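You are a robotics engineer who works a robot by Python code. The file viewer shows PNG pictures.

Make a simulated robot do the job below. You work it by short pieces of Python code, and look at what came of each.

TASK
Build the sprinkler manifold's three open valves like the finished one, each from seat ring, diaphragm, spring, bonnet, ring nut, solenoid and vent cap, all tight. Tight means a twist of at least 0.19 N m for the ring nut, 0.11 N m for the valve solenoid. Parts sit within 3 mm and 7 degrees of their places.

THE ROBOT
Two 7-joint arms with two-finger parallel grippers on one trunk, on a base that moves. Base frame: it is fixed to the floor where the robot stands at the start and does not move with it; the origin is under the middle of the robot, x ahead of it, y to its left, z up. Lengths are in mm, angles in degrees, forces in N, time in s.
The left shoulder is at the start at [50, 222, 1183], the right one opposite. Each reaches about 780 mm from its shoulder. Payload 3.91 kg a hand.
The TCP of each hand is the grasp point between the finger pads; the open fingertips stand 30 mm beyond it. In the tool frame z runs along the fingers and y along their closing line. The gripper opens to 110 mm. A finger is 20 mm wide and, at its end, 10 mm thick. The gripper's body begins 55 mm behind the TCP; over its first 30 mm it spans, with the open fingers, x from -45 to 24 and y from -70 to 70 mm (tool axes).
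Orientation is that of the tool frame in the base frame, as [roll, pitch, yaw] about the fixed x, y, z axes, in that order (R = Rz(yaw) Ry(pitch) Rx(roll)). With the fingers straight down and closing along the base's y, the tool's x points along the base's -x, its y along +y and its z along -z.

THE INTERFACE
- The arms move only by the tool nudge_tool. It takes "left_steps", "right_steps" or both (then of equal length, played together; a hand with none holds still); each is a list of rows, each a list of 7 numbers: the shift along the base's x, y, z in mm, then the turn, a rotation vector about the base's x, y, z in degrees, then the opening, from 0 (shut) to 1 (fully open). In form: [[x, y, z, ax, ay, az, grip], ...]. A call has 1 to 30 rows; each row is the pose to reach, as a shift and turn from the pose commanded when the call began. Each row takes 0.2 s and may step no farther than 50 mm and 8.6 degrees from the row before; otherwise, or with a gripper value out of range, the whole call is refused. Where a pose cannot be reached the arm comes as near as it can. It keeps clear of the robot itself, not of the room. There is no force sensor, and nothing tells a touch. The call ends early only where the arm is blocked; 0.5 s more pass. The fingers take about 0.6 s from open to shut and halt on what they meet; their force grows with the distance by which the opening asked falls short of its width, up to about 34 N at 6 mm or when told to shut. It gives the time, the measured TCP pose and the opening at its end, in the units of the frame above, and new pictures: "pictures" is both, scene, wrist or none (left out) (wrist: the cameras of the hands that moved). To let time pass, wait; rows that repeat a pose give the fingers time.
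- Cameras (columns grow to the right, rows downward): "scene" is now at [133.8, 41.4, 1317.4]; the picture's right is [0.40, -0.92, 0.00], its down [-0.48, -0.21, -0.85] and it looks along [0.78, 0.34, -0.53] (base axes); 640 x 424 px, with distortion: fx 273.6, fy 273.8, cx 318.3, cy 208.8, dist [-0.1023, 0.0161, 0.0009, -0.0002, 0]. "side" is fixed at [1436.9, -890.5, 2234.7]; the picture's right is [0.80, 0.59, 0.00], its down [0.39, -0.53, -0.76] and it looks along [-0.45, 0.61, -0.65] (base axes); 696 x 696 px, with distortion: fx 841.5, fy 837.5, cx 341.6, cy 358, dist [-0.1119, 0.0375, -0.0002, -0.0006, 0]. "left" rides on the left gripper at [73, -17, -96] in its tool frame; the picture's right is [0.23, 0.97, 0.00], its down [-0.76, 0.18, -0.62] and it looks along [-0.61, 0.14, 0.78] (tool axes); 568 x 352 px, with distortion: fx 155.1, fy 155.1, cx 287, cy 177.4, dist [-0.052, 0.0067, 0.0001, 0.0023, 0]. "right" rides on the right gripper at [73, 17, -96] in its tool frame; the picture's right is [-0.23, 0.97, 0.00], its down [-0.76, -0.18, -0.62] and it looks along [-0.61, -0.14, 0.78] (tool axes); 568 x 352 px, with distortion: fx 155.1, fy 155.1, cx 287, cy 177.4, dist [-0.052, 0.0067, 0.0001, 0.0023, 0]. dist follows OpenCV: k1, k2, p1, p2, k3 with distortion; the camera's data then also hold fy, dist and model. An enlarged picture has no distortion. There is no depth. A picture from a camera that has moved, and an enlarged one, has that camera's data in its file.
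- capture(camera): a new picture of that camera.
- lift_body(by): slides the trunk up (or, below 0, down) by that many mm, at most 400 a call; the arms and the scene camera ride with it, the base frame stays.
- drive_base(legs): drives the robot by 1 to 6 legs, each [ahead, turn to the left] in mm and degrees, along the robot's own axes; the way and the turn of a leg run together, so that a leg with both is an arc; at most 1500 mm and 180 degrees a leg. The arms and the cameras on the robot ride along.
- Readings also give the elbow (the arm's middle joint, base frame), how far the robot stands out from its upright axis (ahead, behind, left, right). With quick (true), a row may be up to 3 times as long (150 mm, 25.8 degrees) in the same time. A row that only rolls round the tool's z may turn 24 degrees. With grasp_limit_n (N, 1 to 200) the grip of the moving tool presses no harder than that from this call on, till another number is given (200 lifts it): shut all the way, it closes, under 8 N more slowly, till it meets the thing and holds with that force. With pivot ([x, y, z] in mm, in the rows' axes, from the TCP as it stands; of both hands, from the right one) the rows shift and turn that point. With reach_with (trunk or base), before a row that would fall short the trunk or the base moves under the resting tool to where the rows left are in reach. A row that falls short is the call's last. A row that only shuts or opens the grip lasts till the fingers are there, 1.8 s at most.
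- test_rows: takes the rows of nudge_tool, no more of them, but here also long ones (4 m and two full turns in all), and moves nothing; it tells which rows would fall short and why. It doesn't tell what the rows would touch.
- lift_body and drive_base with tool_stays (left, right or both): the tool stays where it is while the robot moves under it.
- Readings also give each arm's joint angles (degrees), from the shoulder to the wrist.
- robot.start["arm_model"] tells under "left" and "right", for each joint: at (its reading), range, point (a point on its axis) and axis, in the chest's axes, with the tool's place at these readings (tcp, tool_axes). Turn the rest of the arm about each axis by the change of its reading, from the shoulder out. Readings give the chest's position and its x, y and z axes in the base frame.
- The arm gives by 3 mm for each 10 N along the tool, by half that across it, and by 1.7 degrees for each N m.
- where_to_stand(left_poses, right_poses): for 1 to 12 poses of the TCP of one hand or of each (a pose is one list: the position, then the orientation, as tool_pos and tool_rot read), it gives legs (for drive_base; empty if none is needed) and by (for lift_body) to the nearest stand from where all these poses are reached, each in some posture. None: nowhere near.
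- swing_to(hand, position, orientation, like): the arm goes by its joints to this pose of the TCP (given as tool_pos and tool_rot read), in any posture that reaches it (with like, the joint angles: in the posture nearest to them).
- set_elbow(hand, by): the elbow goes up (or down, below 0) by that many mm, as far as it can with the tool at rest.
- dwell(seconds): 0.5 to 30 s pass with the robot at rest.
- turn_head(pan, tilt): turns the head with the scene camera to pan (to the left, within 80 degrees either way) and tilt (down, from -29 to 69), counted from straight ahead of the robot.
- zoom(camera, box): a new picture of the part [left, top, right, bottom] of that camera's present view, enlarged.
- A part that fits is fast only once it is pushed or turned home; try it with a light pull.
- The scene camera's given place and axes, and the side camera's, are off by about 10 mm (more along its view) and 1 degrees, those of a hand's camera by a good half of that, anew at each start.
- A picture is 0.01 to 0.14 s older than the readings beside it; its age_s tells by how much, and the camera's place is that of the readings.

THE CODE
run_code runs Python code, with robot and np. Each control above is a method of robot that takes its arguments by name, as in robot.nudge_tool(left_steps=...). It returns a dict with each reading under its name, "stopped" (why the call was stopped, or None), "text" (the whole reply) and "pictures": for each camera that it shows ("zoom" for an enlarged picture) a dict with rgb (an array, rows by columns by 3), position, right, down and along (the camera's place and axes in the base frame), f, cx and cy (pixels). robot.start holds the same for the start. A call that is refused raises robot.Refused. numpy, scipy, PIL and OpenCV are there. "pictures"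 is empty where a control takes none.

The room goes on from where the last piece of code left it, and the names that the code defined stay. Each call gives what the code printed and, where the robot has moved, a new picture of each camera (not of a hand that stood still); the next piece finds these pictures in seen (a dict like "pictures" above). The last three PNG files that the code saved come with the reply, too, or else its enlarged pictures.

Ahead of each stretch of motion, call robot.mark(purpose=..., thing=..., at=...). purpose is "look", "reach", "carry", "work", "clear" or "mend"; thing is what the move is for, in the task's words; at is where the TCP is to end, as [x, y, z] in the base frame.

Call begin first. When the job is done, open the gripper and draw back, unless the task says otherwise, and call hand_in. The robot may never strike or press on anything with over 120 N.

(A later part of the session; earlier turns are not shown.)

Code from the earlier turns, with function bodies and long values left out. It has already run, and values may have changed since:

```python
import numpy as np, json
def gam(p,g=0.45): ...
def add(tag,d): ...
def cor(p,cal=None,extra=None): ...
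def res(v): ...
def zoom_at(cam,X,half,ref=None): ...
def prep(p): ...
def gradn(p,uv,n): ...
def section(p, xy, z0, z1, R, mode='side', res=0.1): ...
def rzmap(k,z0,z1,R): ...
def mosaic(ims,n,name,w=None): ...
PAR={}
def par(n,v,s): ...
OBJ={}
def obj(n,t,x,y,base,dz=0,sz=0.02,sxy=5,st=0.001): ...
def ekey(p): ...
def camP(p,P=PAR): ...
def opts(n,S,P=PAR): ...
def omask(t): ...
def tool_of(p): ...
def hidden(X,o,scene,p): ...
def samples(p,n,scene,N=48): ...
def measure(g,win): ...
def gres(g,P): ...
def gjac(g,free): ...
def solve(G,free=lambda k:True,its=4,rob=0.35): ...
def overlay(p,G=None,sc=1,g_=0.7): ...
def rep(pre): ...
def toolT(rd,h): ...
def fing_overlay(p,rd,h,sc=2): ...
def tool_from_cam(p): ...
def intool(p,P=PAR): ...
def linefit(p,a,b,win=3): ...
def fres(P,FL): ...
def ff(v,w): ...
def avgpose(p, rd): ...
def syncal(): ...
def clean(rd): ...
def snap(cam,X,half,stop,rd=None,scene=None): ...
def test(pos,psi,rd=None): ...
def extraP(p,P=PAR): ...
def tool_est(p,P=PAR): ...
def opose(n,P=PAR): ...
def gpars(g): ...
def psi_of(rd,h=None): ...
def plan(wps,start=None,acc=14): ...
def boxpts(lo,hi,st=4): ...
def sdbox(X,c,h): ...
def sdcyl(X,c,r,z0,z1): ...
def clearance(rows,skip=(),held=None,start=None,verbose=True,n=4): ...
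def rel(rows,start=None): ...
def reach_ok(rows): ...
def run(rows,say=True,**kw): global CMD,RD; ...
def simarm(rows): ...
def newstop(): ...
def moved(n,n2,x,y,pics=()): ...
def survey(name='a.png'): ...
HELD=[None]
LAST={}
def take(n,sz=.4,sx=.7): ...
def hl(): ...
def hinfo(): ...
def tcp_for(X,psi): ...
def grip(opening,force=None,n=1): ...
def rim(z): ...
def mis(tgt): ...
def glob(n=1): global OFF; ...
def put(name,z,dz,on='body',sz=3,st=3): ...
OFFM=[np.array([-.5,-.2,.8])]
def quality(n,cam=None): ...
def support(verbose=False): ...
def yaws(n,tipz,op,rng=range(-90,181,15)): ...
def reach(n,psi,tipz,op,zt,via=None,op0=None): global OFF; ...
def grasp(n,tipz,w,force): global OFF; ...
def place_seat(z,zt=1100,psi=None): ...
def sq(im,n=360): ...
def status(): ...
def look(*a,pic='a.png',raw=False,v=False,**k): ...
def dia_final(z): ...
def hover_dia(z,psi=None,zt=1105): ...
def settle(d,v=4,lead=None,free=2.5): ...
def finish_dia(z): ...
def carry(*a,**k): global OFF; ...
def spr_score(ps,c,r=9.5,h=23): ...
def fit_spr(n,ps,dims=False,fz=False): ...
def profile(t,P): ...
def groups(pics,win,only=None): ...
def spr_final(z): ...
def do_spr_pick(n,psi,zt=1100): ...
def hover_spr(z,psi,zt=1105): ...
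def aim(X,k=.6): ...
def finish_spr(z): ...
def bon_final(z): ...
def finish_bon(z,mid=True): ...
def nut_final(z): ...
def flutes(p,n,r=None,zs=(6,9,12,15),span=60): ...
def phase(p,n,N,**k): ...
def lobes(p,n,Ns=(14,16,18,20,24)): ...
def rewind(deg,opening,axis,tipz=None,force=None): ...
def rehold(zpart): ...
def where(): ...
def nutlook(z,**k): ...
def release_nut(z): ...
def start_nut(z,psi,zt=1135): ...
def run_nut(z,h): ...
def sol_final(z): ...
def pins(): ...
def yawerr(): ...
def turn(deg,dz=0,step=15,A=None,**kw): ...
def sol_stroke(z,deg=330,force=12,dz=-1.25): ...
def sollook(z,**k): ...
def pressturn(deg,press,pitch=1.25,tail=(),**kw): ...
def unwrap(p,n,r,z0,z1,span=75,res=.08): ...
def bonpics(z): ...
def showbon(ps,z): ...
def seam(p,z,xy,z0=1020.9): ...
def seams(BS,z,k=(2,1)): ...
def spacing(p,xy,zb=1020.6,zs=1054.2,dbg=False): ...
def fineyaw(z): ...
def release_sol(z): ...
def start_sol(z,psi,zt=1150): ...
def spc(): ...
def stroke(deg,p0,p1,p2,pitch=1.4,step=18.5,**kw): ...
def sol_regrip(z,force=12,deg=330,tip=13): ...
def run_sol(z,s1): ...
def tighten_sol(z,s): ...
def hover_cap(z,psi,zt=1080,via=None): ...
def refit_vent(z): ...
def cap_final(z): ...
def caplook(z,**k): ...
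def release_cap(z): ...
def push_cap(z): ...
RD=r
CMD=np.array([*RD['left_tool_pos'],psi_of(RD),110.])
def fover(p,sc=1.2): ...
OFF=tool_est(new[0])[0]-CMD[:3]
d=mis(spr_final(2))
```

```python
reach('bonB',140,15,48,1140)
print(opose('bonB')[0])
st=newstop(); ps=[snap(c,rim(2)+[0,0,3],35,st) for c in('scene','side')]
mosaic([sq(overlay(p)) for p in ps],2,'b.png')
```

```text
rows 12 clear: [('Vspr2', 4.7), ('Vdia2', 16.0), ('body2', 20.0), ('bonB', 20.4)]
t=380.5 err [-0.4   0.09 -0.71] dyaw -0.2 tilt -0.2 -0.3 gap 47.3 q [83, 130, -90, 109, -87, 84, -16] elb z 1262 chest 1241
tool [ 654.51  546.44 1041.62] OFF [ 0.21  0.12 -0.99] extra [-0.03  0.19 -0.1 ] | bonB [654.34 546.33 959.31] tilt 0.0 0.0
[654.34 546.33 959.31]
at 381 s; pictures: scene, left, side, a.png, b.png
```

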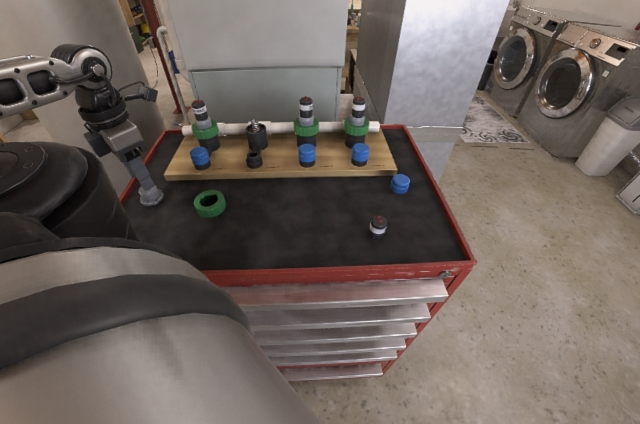

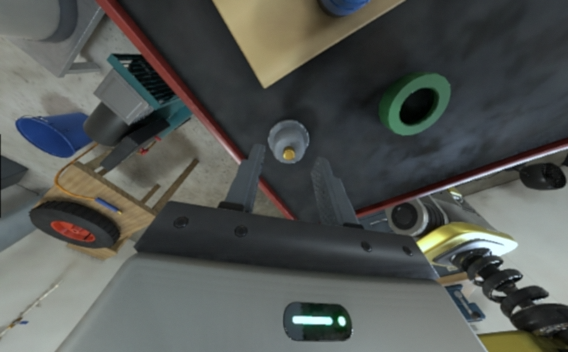

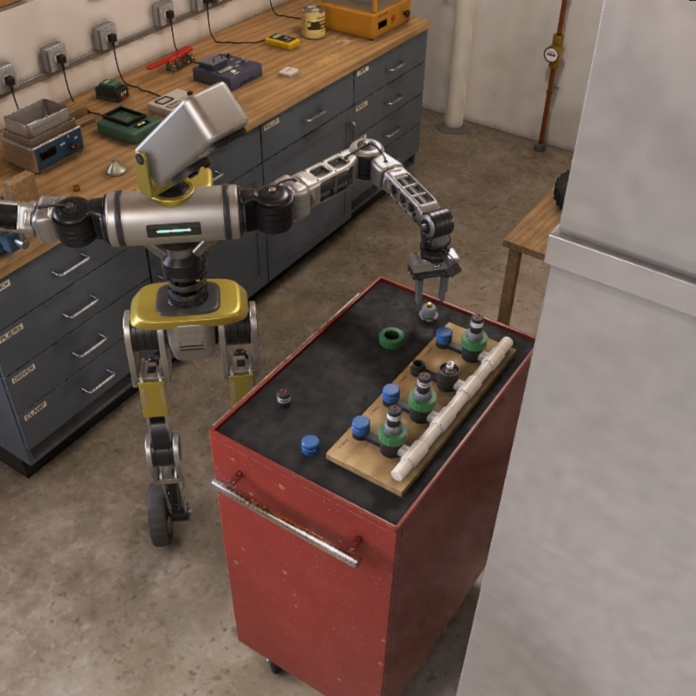

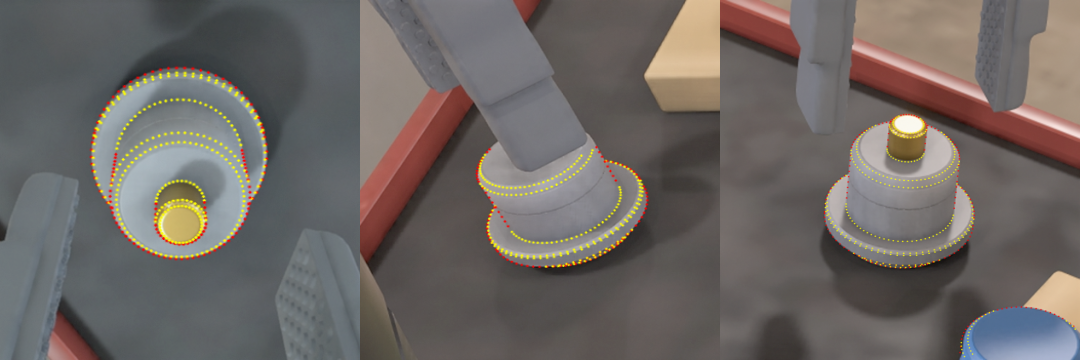

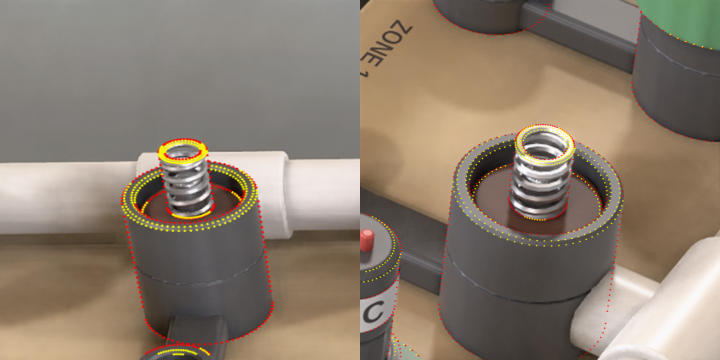

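```python
st=newstop(); ps=[snap(c,rim(2)+[0,0,0],32,st) for c in('scene','side')]+[snap(c,opose('body3')[0]+[0,0,50],70,st) for c in('scene',)]
for win in(1.5,.8,.6):
    G=groups(ps,win); sd=solve(G,free=lambda k:k.startswith('scene@'+st) or k.startswith('Vspr2.') or k.startswith('Vdia2.'),rob=.3)
for n in('Vspr2','Vdia2','Vseat2','body2'): print(n,opose(n)[0],[round(PAR.get(n+'.'+k,0),2) for k in 'ab'],[round(sd.get(n+'.'+k,0),2) for k in 'xyz'])
print(spr_final(2),rim(2),[ (k,round(v,2)) for k,v in PAR.items() if k.startswith(('Vspr','Vdia','Vseat')) and k.endswith('.z')])
mosaic([sq(gam(p,.6)) for p in ps[:2]]+[sq(overlay(p)) for p in ps[:2]],2,'b.png')
```

```text
Vspr2 [ 827.47  346.36 1019.06] [np.float64(1.12), np.float64(0.75)] [np.float64(0.23), np.float64(0.25), np.float64(0.16)]
Vdia2 [ 827.93  346.51 1005.55] [0.0, 0.0] [np.float64(0.22), np.float64(0.22), 0]
Vseat2 [ 826.64  345.86 1003.76] [0.0, 0.0] [0, 0, 0]
body2 [827.34 346.05 977.08] [0.0, 0.0] [0, 0, 0]
[ 827.93  346.51 1018.22] [ 827.34  346.05 1024.98] [('Vseat2.z', 26.68), ('Vseat3.z', np.float64(26.22)), ('Vseat4.z', np.float64(26.34)), ('Vdia4.z', np.float64(29.05)), ('Vdia3.z', np.float64(29.04)), ('Vdia2.z', 28.47), ('Vspr3.z', np.float64(41.14)), ('Vspr4.z', np.float64(42.38)), ('Vspr2.z', np.float64(41.98))]
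at 381 s; pictures: b.png
```

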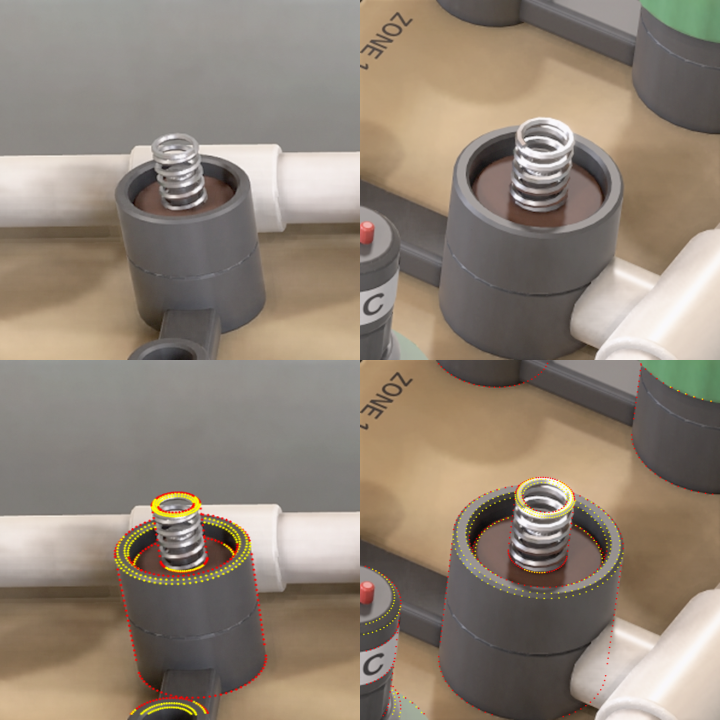

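```python
grasp('bonB',15,33.5,14)
for zt,via in ((1128,None),(1128,(700,400)),(1140,None),(1150,None),(1160,None)):
    try:
        carry(rim(2)+[0,0,19.5],145,zt,'bonnet',end=bon_final(2),via=via); print('went',zt,via); break
    except AssertionError as e: print('no',zt,via)
look(half=50); print(quality(LAST['inst'])); mis(bon_final(2))
```

```text
rows 5 clear: [('rimL', 26.4), ('board', 40.0), ('nutA', 68.6), ('cap0', 69.8)]
t=383.1 err [-1.5   1.25 -1.15] dyaw -0.2 tilt -0.2 -0.3 gap 33.6 q [85, 130, -98, 108, -90, 77, -16] elb z 1257 chest 1242
held at [ -0.   0. -45.] gap 33.6
rows 12 clear: [('Vspr2', 3.0), ('Vdia2', 14.3), ('body2', 19.7), ('pipe', 27.6)]
t=386.3 err [-0.97  3.08  1.04] dyaw 0.2 tilt -0.2 0.1 gap 33.6 q [74, 80, -64, 73, -95, 100, 3] elb z 1234 chest 1242
went 1128 None
tool [ 826.5   347.47 1089.33] OFF [-0.77  1.45 -0.24] extra [-0.04 -0.47 -0.64] | held [ -0.99  -0.09 -45.34   0.28  -0.21]
(np.float64(0.34293510063251176), np.float64(73.2064120615315), np.float64(119.04999999999998))
  to go [  0.15  -0.83 -23.04]
at 386 s; pictures: scene, left, side, a.png
```

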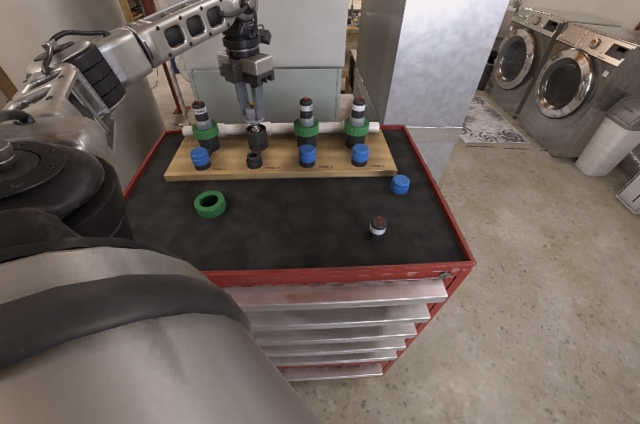

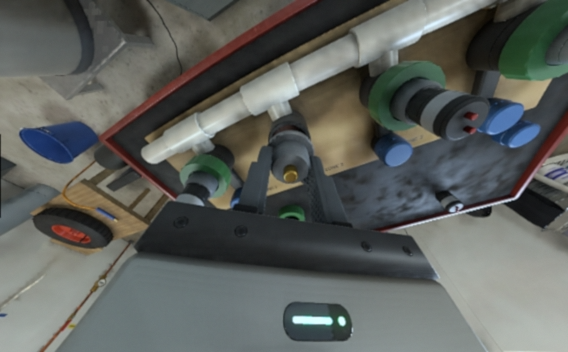

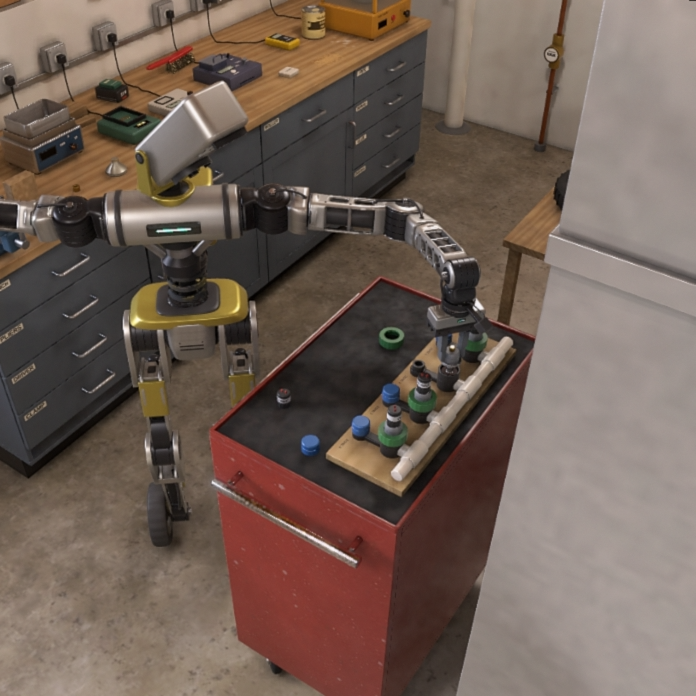

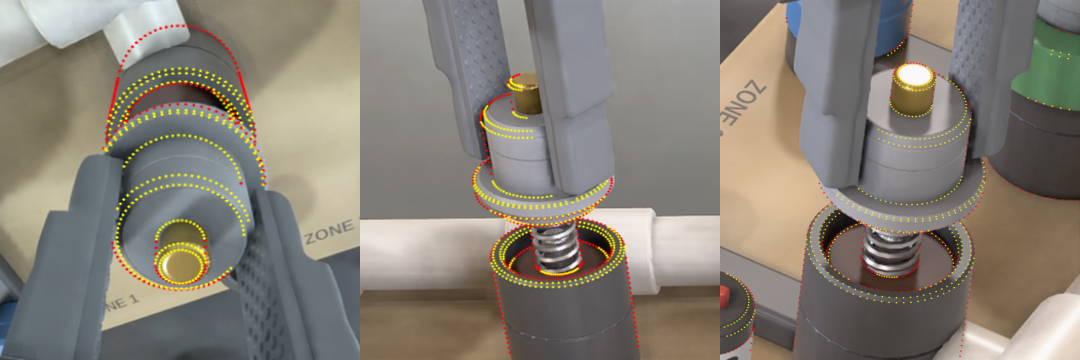

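```python
finish_bon(2)
```

```text
to go [  0.15  -0.83 -17.51]
t=387.5 err [-0.39 -0.76  1.8 ] dyaw 0.2 tilt -0.3 0.0 gap 33.6 q [72, 81, -65, 74, -95, 97, 3] elb z 1231 chest 1242
tool [ 826.74  346.16 1072.77] OFF [-0.35  0.4   0.77] extra [-0.95  0.85 -0.64] | held [ -1.6    0.41 -45.38  -0.02  -0.13]
  to go [-0.31  1.32 -6.45]
t=388.6 err [-0.47  0.74 -0.46] dyaw 0.2 tilt -0.2 0.0 gap 33.6 q [71, 81, -65, 74, -94, 95, 3] elb z 1231 chest 1242
tool [ 825.82  347.05 1065.1 ] OFF [-0.86 -0.11 -0.67] extra [-0.09 -0.22  0.31] | held [ -1.84   0.32 -44.77   0.03  -0.25]
  to go [0.33 0.47 0.62]
t=389.1 err [-0.47  0.74 -0.46] dyaw 0.2 tilt -0.2 0.0 gap 45.6 q [71, 81, -65, 74, -94, 95, 3] elb z 1234 chest 1242
tool [ 825.73  347.16 1064.88] OFF [-0.94 -0.   -0.88] extra [-0.15 -0.12  0.11] | Vbon2 [ 827.13  345.38 1020.17] tilt -0.2 -0.0
should be [ 827.34  346.05 1020.95]
at 389 s; pictures: scene, left, side, a.png
```

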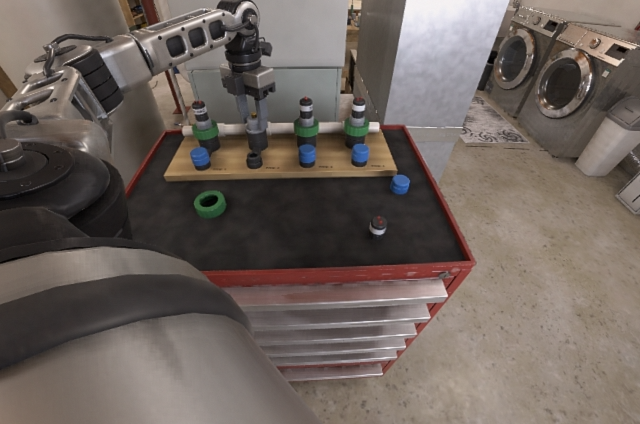

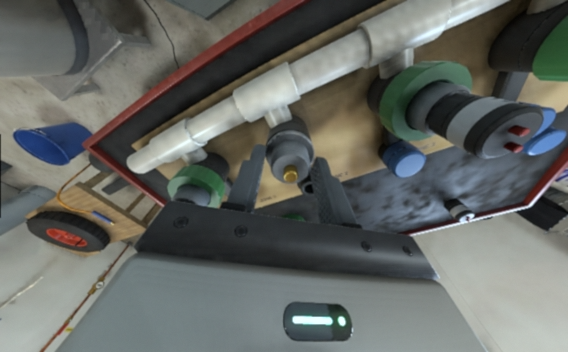

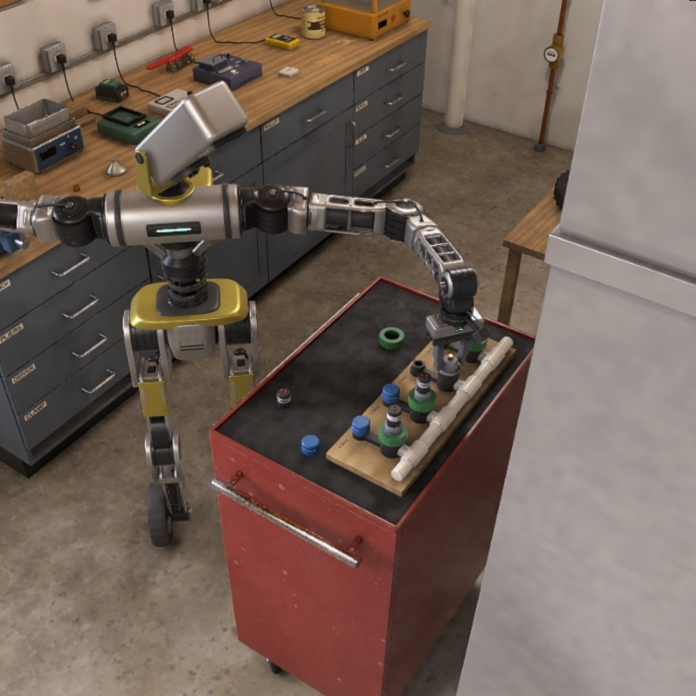

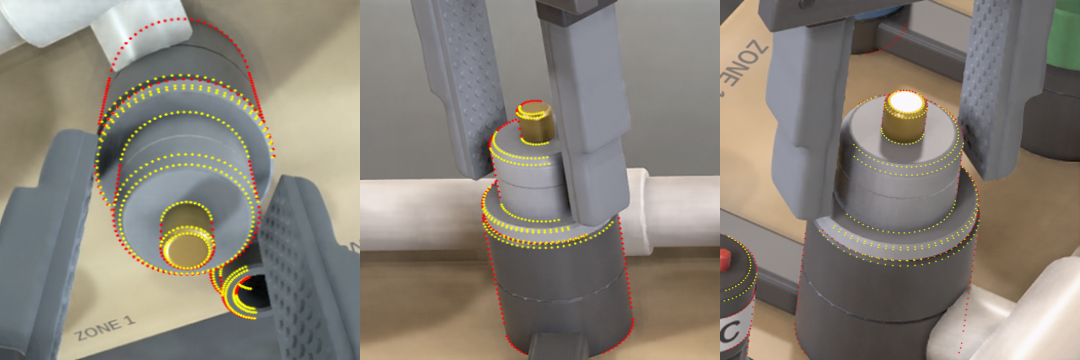

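```python
reach('nutA',225,5.5,72,1125)
```

```text
rows 16 clear: [('Vbon2', 4.9), ('nutA', 11.7), ('body2', 25.8), ('table', 30.9)]
t=392.9 err [ 1.16 -0.3  -1.9 ] dyaw -0.2 tilt 0.1 -0.1 gap 71.4 q [72, 118, -85, 125, -90, 76, 98] elb z 1283 chest 1239
tool [ 634.21  414.02 1018.93] OFF [ 0.27 -0.38 -1.27] extra [-1.52 -0.11  0.38] | nutA [634.09 414.4  959.32] tilt 0.0 0.0
at 393 s; pictures: scene, left, side, a.png
```

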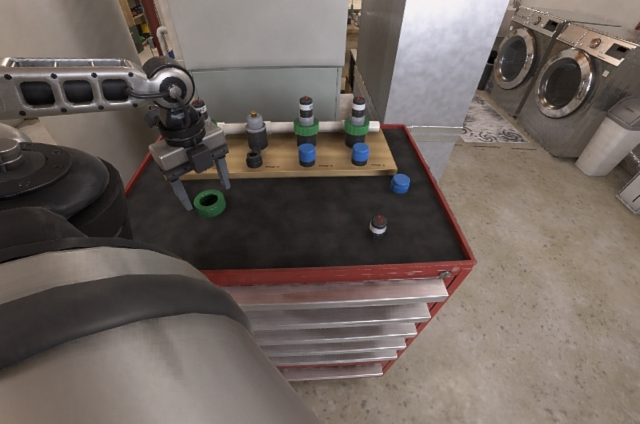

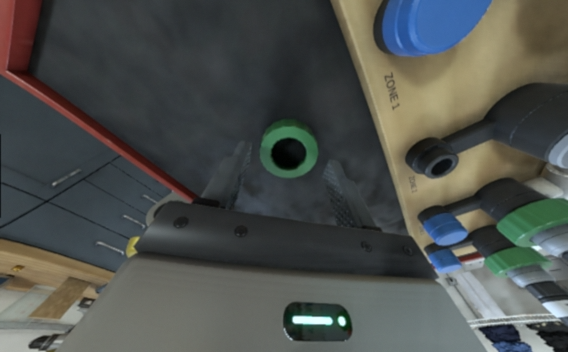

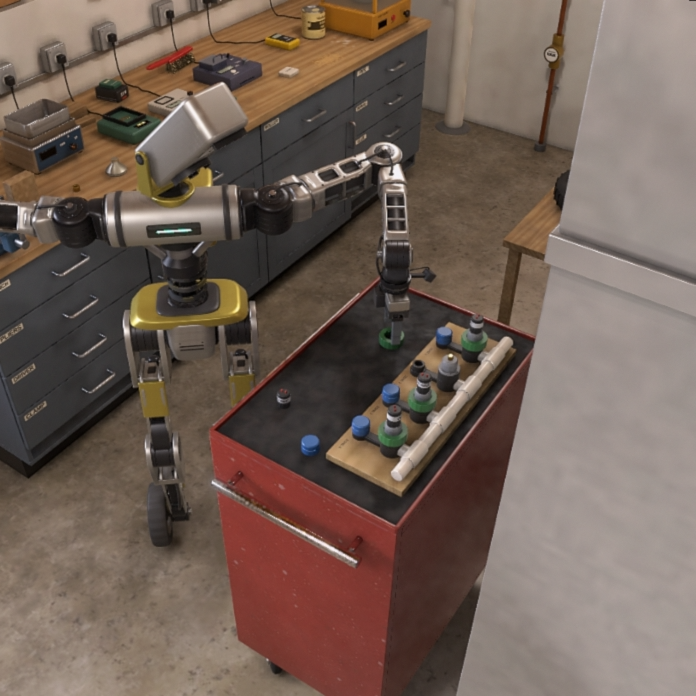

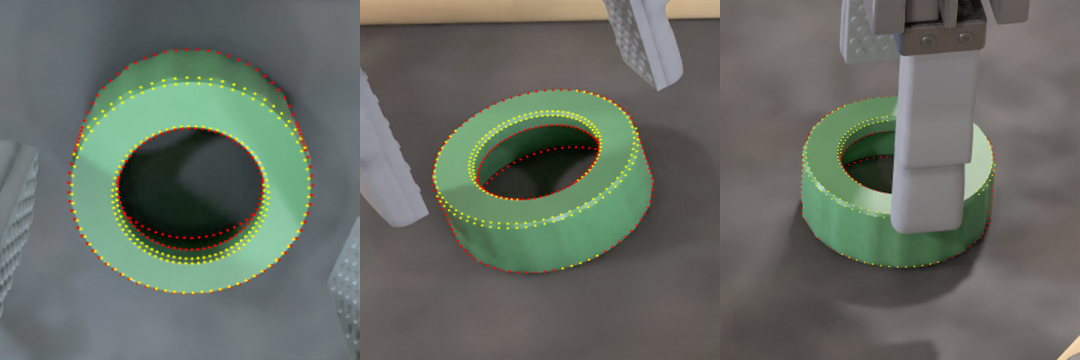

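```python
grasp('nutA',5.5,58.3,10)
z=2
carry(nut_final(z)+[0,0,25],302,1135,'ring nut',end=nut_final(z),skip=['Vbon2']); look(half=55); print(quality(LAST['inst'])); mis(nut_final(z))
```

```text
rows 3 clear: [('board', 46.9), ('cap0', 59.5), ('vent2', 68.8), ('vent1', 72.8)]
t=395.3 err [ 1.7  -0.43 -1.07] dyaw -0.3 tilt 0.1 -0.1 gap 58.2 q [70, 116, -89, 124, -92, 71, 99] elb z 1279 chest 1239
held at [  0.   -0.  -35.5] gap 58.2
rows 15 clear: [('body2', 17.4), ('pipe', 22.8), ('vent2', 49.3), ('Vnut3', 57.8)]
t=399.1 err [-0.91 -0.37 -0.61] dyaw -0.3 tilt 0.1 -0.1 gap 58.2 q [68, 80, -59, 74, -96, 98, 160] elb z 1227 chest 1244
tool [ 825.04  344.66 1075.28] OFF [-1.97 -0.81 -1.63] extra [-1.24 -0.78 -0.33] | held [  0.3    0.27 -34.97  -0.06  -0.08]
(np.float64(0.23468042871801462), np.float64(131.6182752094794), np.float64(148.24999999999997))
  to go [  1.79   0.84 -24.34]
at 399 s; pictures: scene, left, side, a.png
```

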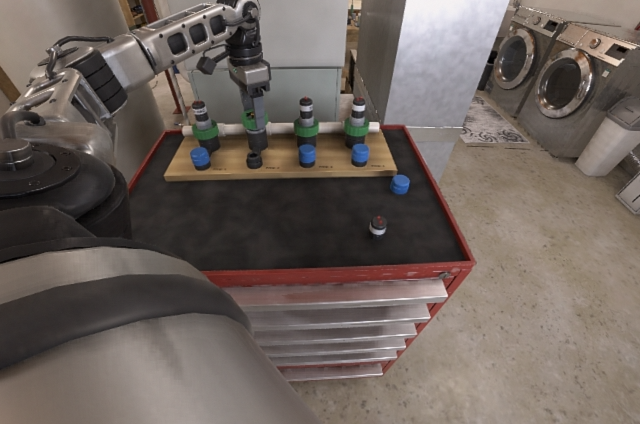

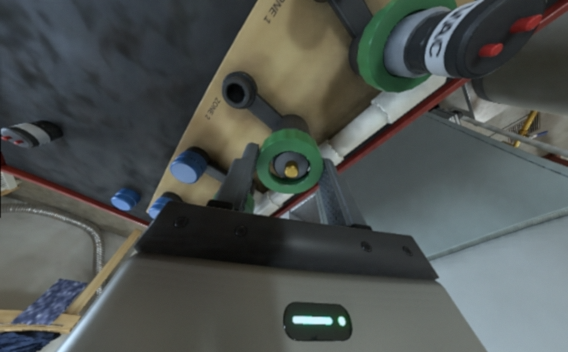

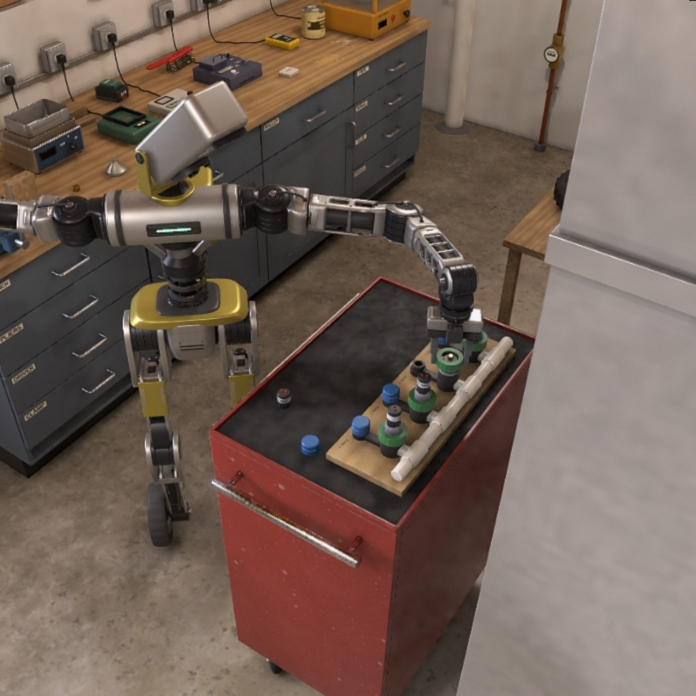

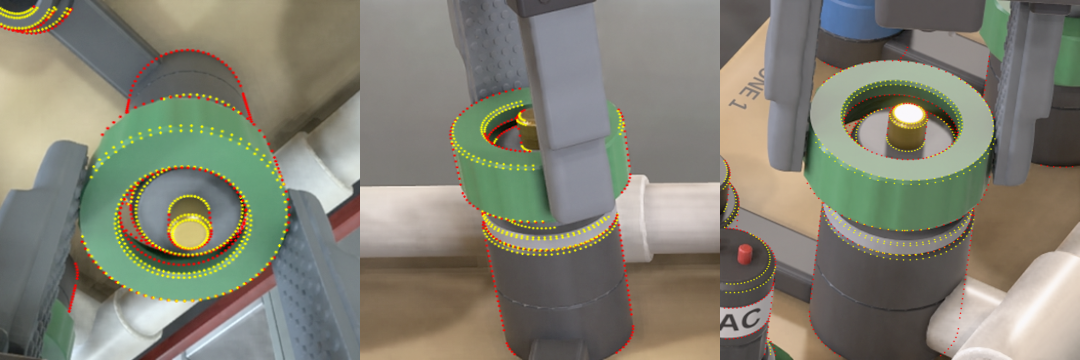

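```python
c=nut_final(2)
rows=np.array([[c[0],c[1],c[2]+35,p,70] for p in range(302,-40,-10)],float)
H_=HELD[0]; HELD[0]=None
print(clearance(rows,skip=['Vbon2','body2'],start=rows[0]+[0,0,1,0,0])); HELD[0]=H_
d=aim(nut_final(z)+[0,0,6.3-2.2],.75); assert np.hypot(*d[:2])<3; settle(d,v=4.5,free=1.2); h=nutlook(z); print(h)
```

```text
rows 35 clear: [('pipe', 1.9), ('vent2', 23.1), ('Vsol3', 24.3), ('sol0', 25.5)]
1.889012334816016
  to go [  1.79   0.84 -20.24]
t=400.8 err [-1.57  0.67  0.62] dyaw 0.2 tilt 0.0 0.1 gap 58.2 q [66, 80, -60, 73, -96, 95, 160] elb z 1225 chest 1243
tool [ 826.67  346.12 1057.51] OFF [-1.6  -0.01  1.13] extra [-0.7  -0.44  0.09] | held [  0.3    0.38 -35.19  -0.1    0.09]
  to go [-0.06 -0.66 -6.35]
  lobes [(18, 2.4, 0.17)] yaw err by camera 0.15
6.347920183559381
at 401 s; pictures: scene, left, side, a.png
```

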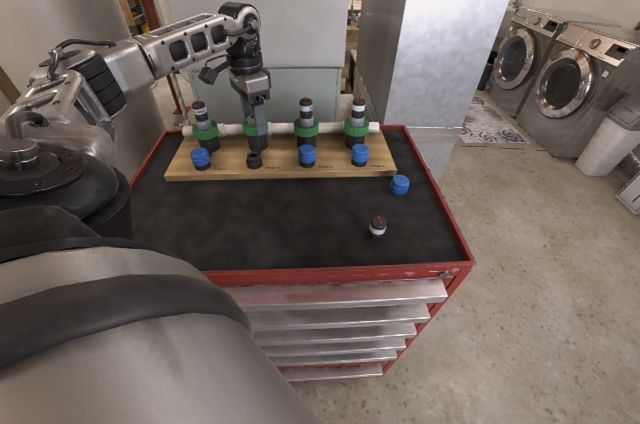

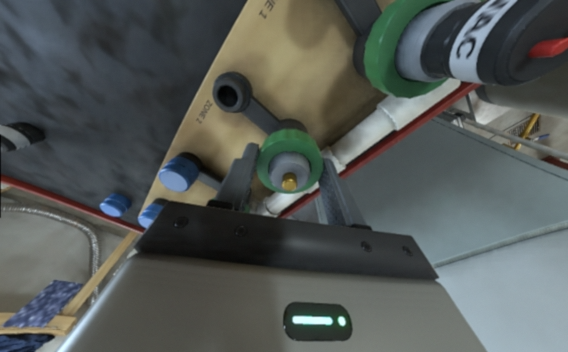

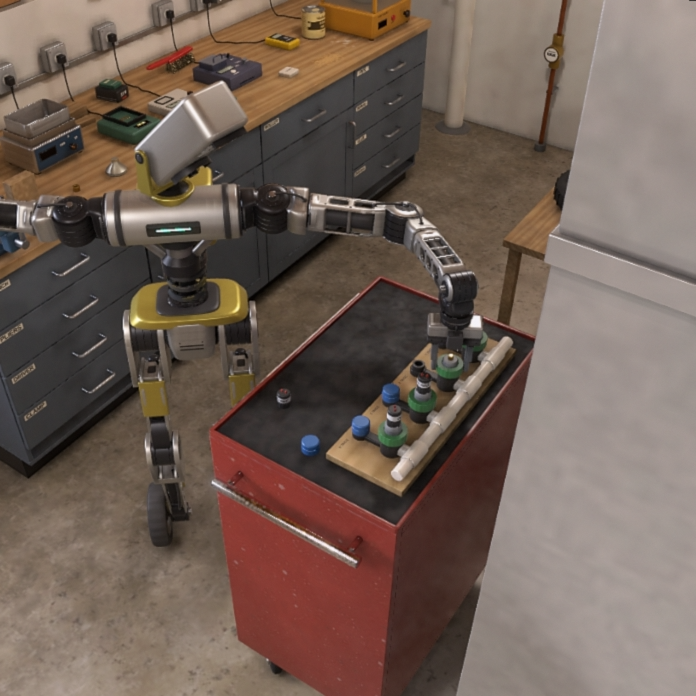

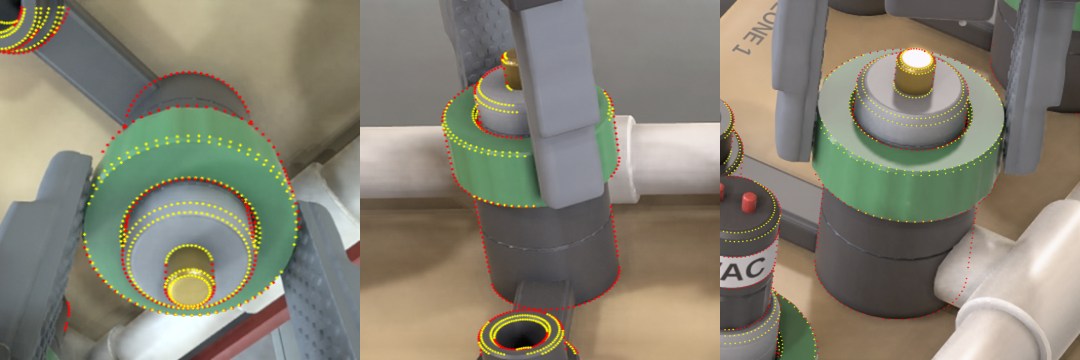

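```python
robot.mark(purpose='work',thing='ring nut',at=[float(v) for v in nut_final(2)+[0,0,35.5]])
deg=min(330,167+RD['left_joint angles'][6]); print(deg)
turn(deg,-1.6,18.5); TOT=deg; h2=nutlook(2); print(h,h2)
```

```text
327.1
t=404.8 err [-0.12  3.24 -0.38] dyaw 0.0 tilt -0.1 0.1 gap 58.2 q [65, 80, -60, 74, -96, 94, -167] elb z 1224 chest 1243
tool [ 827.47  347.04 1055.59] OFF [-0.85  1.18  0.81] extra [-0.65 -0.93 -0.01] | held [  0.48   0.31 -35.22   0.48  -0.01]
  to go [-0.99 -1.76 -4.4 ]
  lobes [(18, 2.3, 0.13)] yaw err by camera -0.05
6.347920183559381 4.4029864067422295
at 405 s; pictures: scene, left, side, a.png
```

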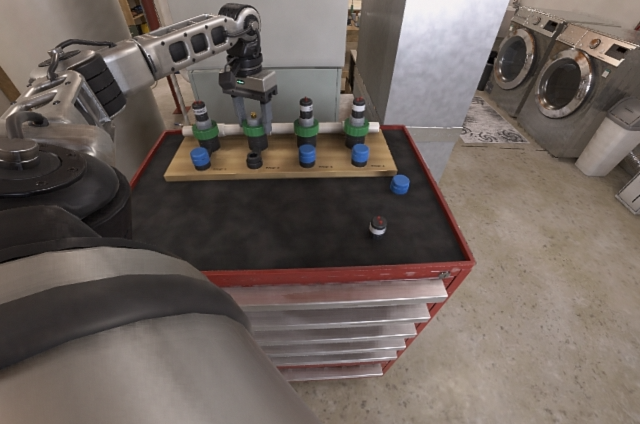

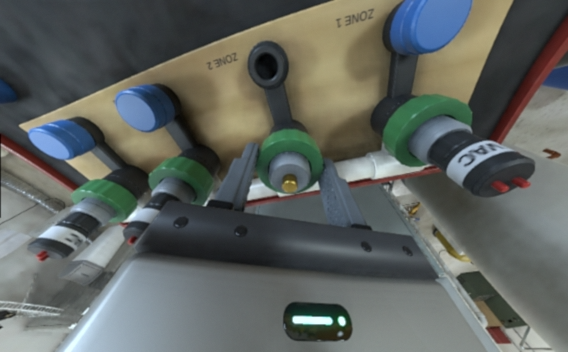

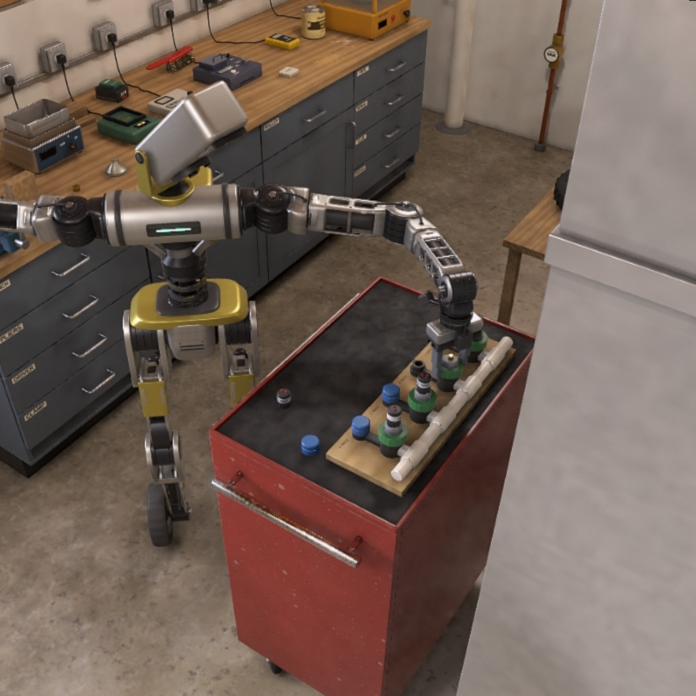

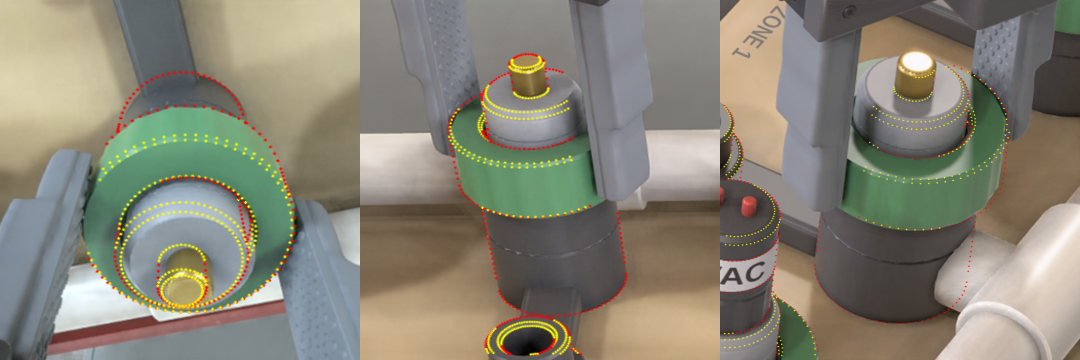

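```python
print({k:round(v,2) for k,v in PAR.items() if k.startswith(('body','vent','Vbon2','board'))})
print(OBJ['body2'],OBJ['Vbon2'])
st=newstop(); ps=[snap(c,opose('body%d'%k)[0]+[0,0,40],60,st) for c in('scene','side') for k in (1,2,3)]
mosaic([sq(overlay(p)) for p in ps],3,'b.png')
```

```text
{'body.ro': 23.81, 'body.ri': 19.3, 'body.h': 47.89, 'body.hf': 25.99, 'body.c': 1.0, 'vent.rb': 17.79, 'vent.h1': 13.5, 'vent.ro': 13.95, 'vent.ri': 8.8, 'vent.h': 26.01, 'vent.c': 1.0, 'board': 977.08, 'body2.x': np.float64(827.34), 'body2.y': np.float64(346.05), 'body2.z': -0.0, 'body2.a': 0.0, 'body2.b': 0.0, 'vent2.x': np.float64(752.5), 'vent2.y': np.float64(342.81), 'vent2.z': 0.01, 'vent2.a': 0.0, 'vent2.b': 0.0, 'body3.x': np.float64(832.33), 'body3.y': np.float64(228.36), 'body3.z': -0.0, 'body3.a': 0.0, 'body3.b': 0.0, 'vent3.x': np.float64(757.49), 'vent3.y': np.float64(225.1), 'vent3.z': -0.0, 'vent3.a': 0.0, 'vent3.b': 0.0, 'body4.x': np.float64(837.98), 'body4.y': np.float64(110.64), 'body4.z': 0.0, 'body4.a': 0.0, 'body4.b': 0.0, 'vent4.x': np.float64(762.71), 'vent4.y': np.float64(107.31), 'vent4.z': -0.01, 'vent4.a': 0.0, 'vent4.b': 0.0, 'body1.x': np.float64(822.16), 'body1.y': np.float64(463.87), 'body1.z': -0.0, 'body1.a': 0.0, 'body1.b': 0.0, 'vent1.x': np.float64(747.37), 'vent1.y': np.float64(460.6), 'vent1.z': 0.0, 'vent1.a': 0.0, 'vent1.b': 0.0, 'vent3b.x': np.float64(757.75), 'vent3b.y': np.float64(225.04), 'vent3b.z': np.float64(0.0), 'vent3b.a': 0.0, 'vent3b.b': 0.0, 'vent4b.x': np.float64(762.97), 'vent4b.y': np.float64(107.27), 'vent4b.z': np.float64(0.0), 'vent4b.a': 0.0, 'vent4b.b': 0.0, 'Vbon2.x': np.float64(827.13), 'Vbon2.y': np.float64(345.38), 'Vbon2.z': np.float64(43.09), 'Vbon2.a': np.float64(-0.24), 'Vbon2.b': np.float64(-0.02)}
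{'t': 'body', 'base': 'board'} {'t': 'bon', 'base': 'board'}
at 405 s; pictures: b.png
```

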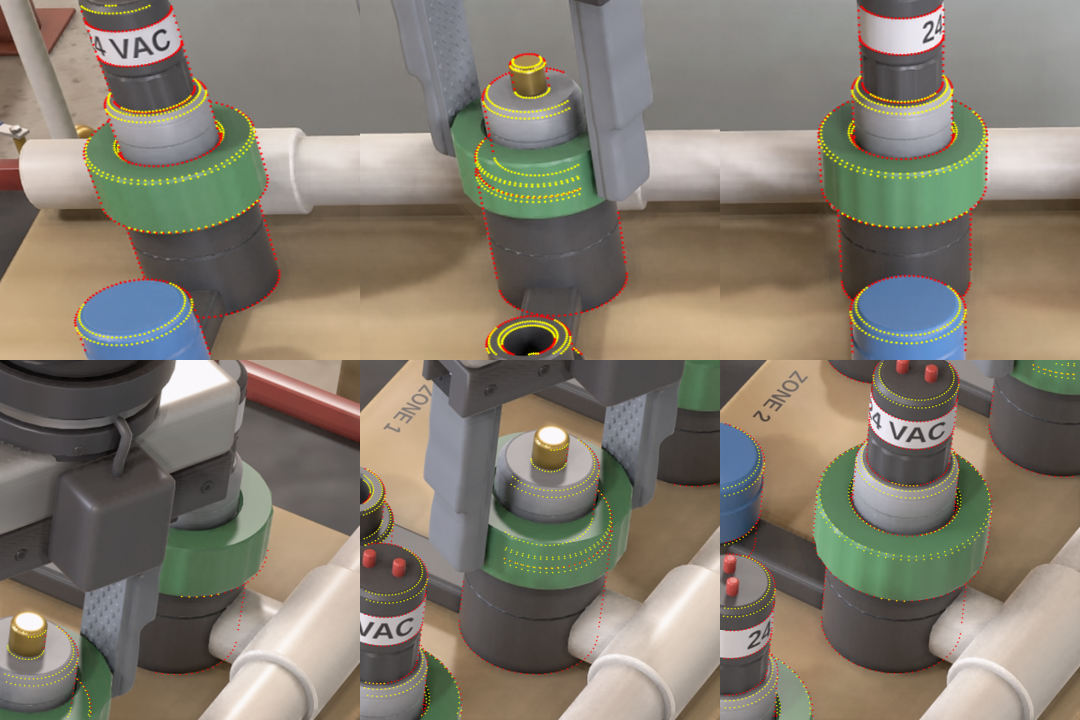

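```python
c=where(); ax=nut_final(2)
rewind(deg,68,ax,tipz=c[2]+5.3,force=10); rehold(c[2]); h=nutlook(2)
```

```text
t=405.4 err [-1.12  0.14 -1.18] dyaw -0.1 tilt -0.1 0.0 gap 68.0 q [65, 80, -60, 74, -96, 94, -167] elb z 1224 chest 1243
t=410.0 err [-0.41 -0.07 -2.02] dyaw 0.2 tilt -0.4 -0.1 gap 58.3 q [67, 80, -62, 74, -95, 94, 161] elb z 1223 chest 1242
tool [ 826.94  345.14 1054.82] OFF [-0.07 -0.33 -1.3 ] extra [-0.14 -0.36 -0.11] | held [ -0.53   0.26 -34.15  -0.12   0.15]
  to go [ 0.08 -0.48 -4.7 ]
  lobes [(18, -4.8, 0.15)] yaw err by camera 0.16
at 410 s; pictures: scene, left, side, a.png
```

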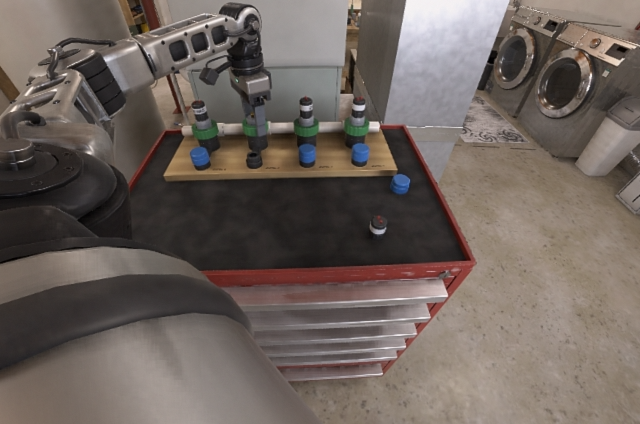

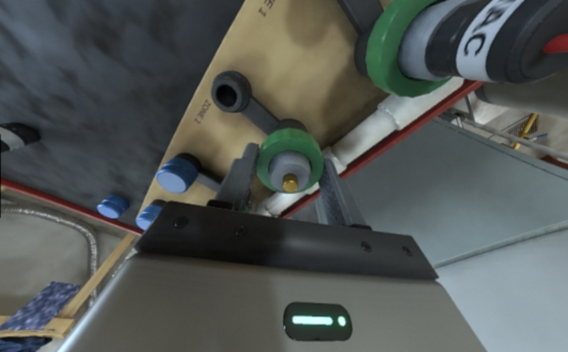

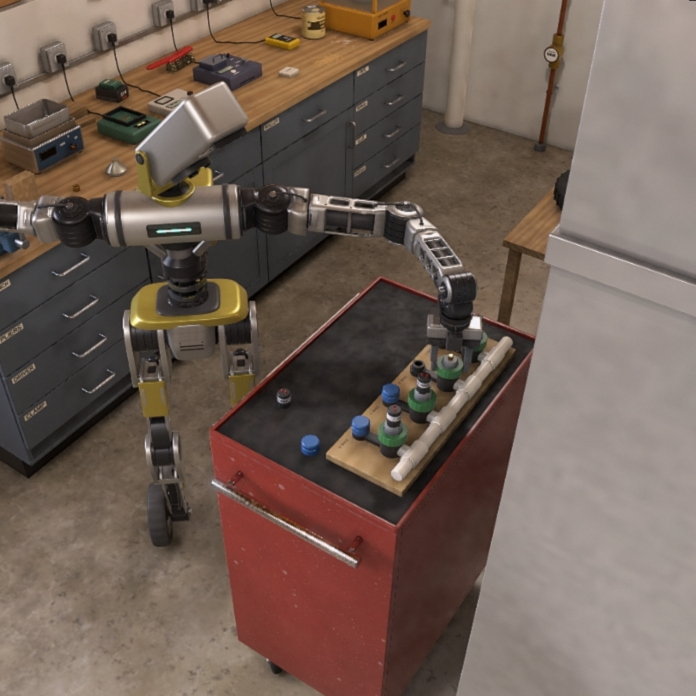

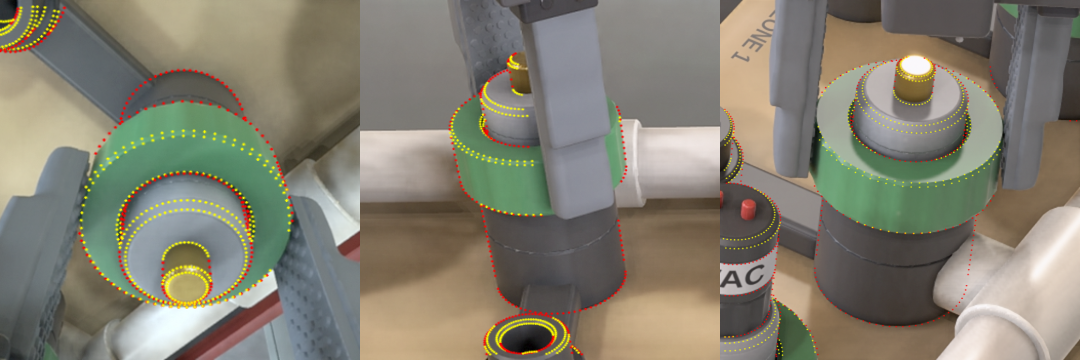

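```python
for i in (1,2):
    deg=min(330,167+RD['left_joint angles'][6]); turn(deg,-deg/180-.8,18.5); TOT+=deg; h2=nutlook(2); assert 1.3<h-h2<2.4,(h,h2); h=h2
    c=where(); rewind(deg,68,(nut_final(2)*2+c)/3,tipz=c[2]+5.3,force=10 if i<2 else 18); rehold(c[2])
h=nutlook(2); print('left by count',1080-TOT,'by height',(h-.33)*180)
```

```text
t=414.1 err [ 1.28  1.4  -1.3 ] dyaw -0.1 tilt -0.1 0.1 gap 58.0 q [66, 80, -60, 74, -96, 94, -167] elb z 1224 chest 1243
tool [ 827.45  345.24 1052.62] OFF [ 0.14 -0.36 -0.88] extra [-0.87 -0.99 -0.24] | held [ -0.76   0.3  -33.78  -0.03   0.07]
  to go [ 0.17 -0.47 -2.87]
  lobes [(18, -4.2, 0.14)] yaw err by camera -0.12
t=414.6 err [-0.62 -0.2  -0.5 ] dyaw -0.2 tilt -0.2 0.1 gap 68.2 q [66, 80, -60, 74, -95, 94, -167] elb z 1224 chest 1243
t=419.0 err [-0.55 -0.53 -1.38] dyaw -0.1 tilt -0.5 0.1 gap 58.2 q [66, 80, -60, 74, -96, 94, 161] elb z 1224 chest 1243
t=423.3 err [ 0.95  0.07 -1.06] dyaw -0.2 tilt -0.1 0.3 gap 58.3 q [66, 81, -61, 74, -95, 94, -168] elb z 1226 chest 1243
tool [ 827.22  345.09 1051.7 ] OFF [ 0.27 -0.54 -0.26] extra [-0.7  -0.78 -0.09] | held [ -0.93   0.32 -34.46   0.07   0.29]
  to go [ 0.4  -0.38 -1.27]
  lobes [(18, 7.6, 0.16)] yaw err by camera -0.27
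t=423.9 err [-0.35 -0.43 -0.76] dyaw -0.3 tilt 0.1 0.0 gap 68.1 q [65, 81, -61, 74, -95, 94, -167] elb z 1226 chest 1243
t=428.4 err [-0.67  0.4  -0.08] dyaw 0.1 tilt -0.3 0.2 gap 58.5 q [66, 81, -61, 74, -95, 94, 161] elb z 1222 chest 1242
tool [ 826.58  345.39 1052.24] OFF [-0.29 -0.21 -0.74] extra [ 0.25 -0.6  -0.18] | held [ -0.48  -0.12 -34.97   0.1    0.31]
  to go [ 0.73 -0.41 -1.3 ]
  lobes [(18, -0.2, 0.13)] yaw err by camera 0.02
left by count 97.59999999999991 by height 173.72573743552775
at 428 s; pictures: scene, side, a.png
```

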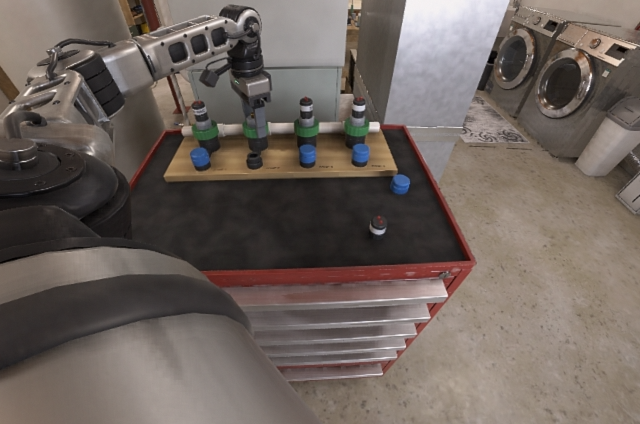

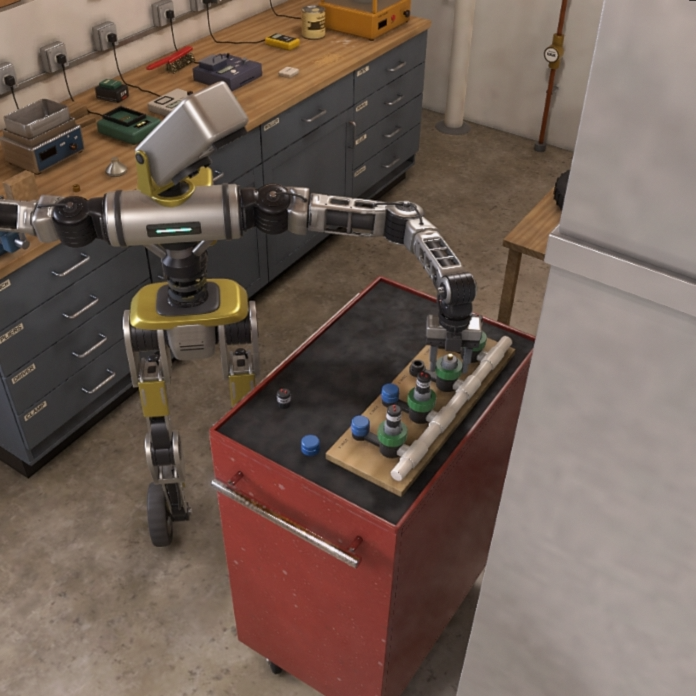

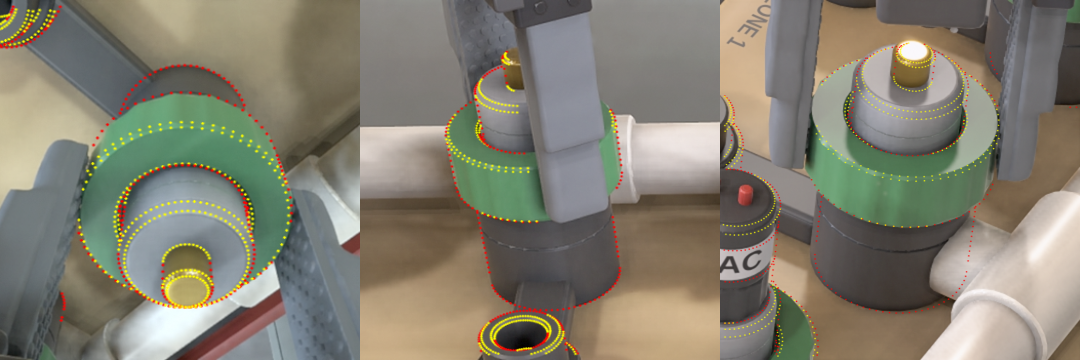

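```python
left=1080-TOT
w=CMD.copy(); n=int(np.ceil((left-20)/15)); A=list(np.linspace(0,left-20,n+1)[1:])+[left-12,left-5,left+1,left+6]
run([w+[0,0,-min(a,left)/180-.5,-a,0] for a in A]); TOT+=left+6; h=nutlook(2); fineyaw(2)
```

```text
t=430.8 err [-0.87  0.4  -0.44] dyaw 0.3 tilt -0.1 0.0 gap 57.8 q [64, 80, -59, 74, -95, 94, 57] elb z 1226 chest 1242
tool [ 826.61  346.17 1051.54] OFF [-0.26  0.57 -0.4 ] extra [-0.21  0.19 -0.44] | held [ -0.04   0.22 -34.91   0.09   0.05]
  to go [ 0.37 -0.57 -0.65]
  lobes [(18, 6.1, 0.17)] yaw err by camera 0.27
  fine yaw err 0.20 (+-0.04, 4 pictures)
at 431 s; pictures: scene, left, side, a.png
```

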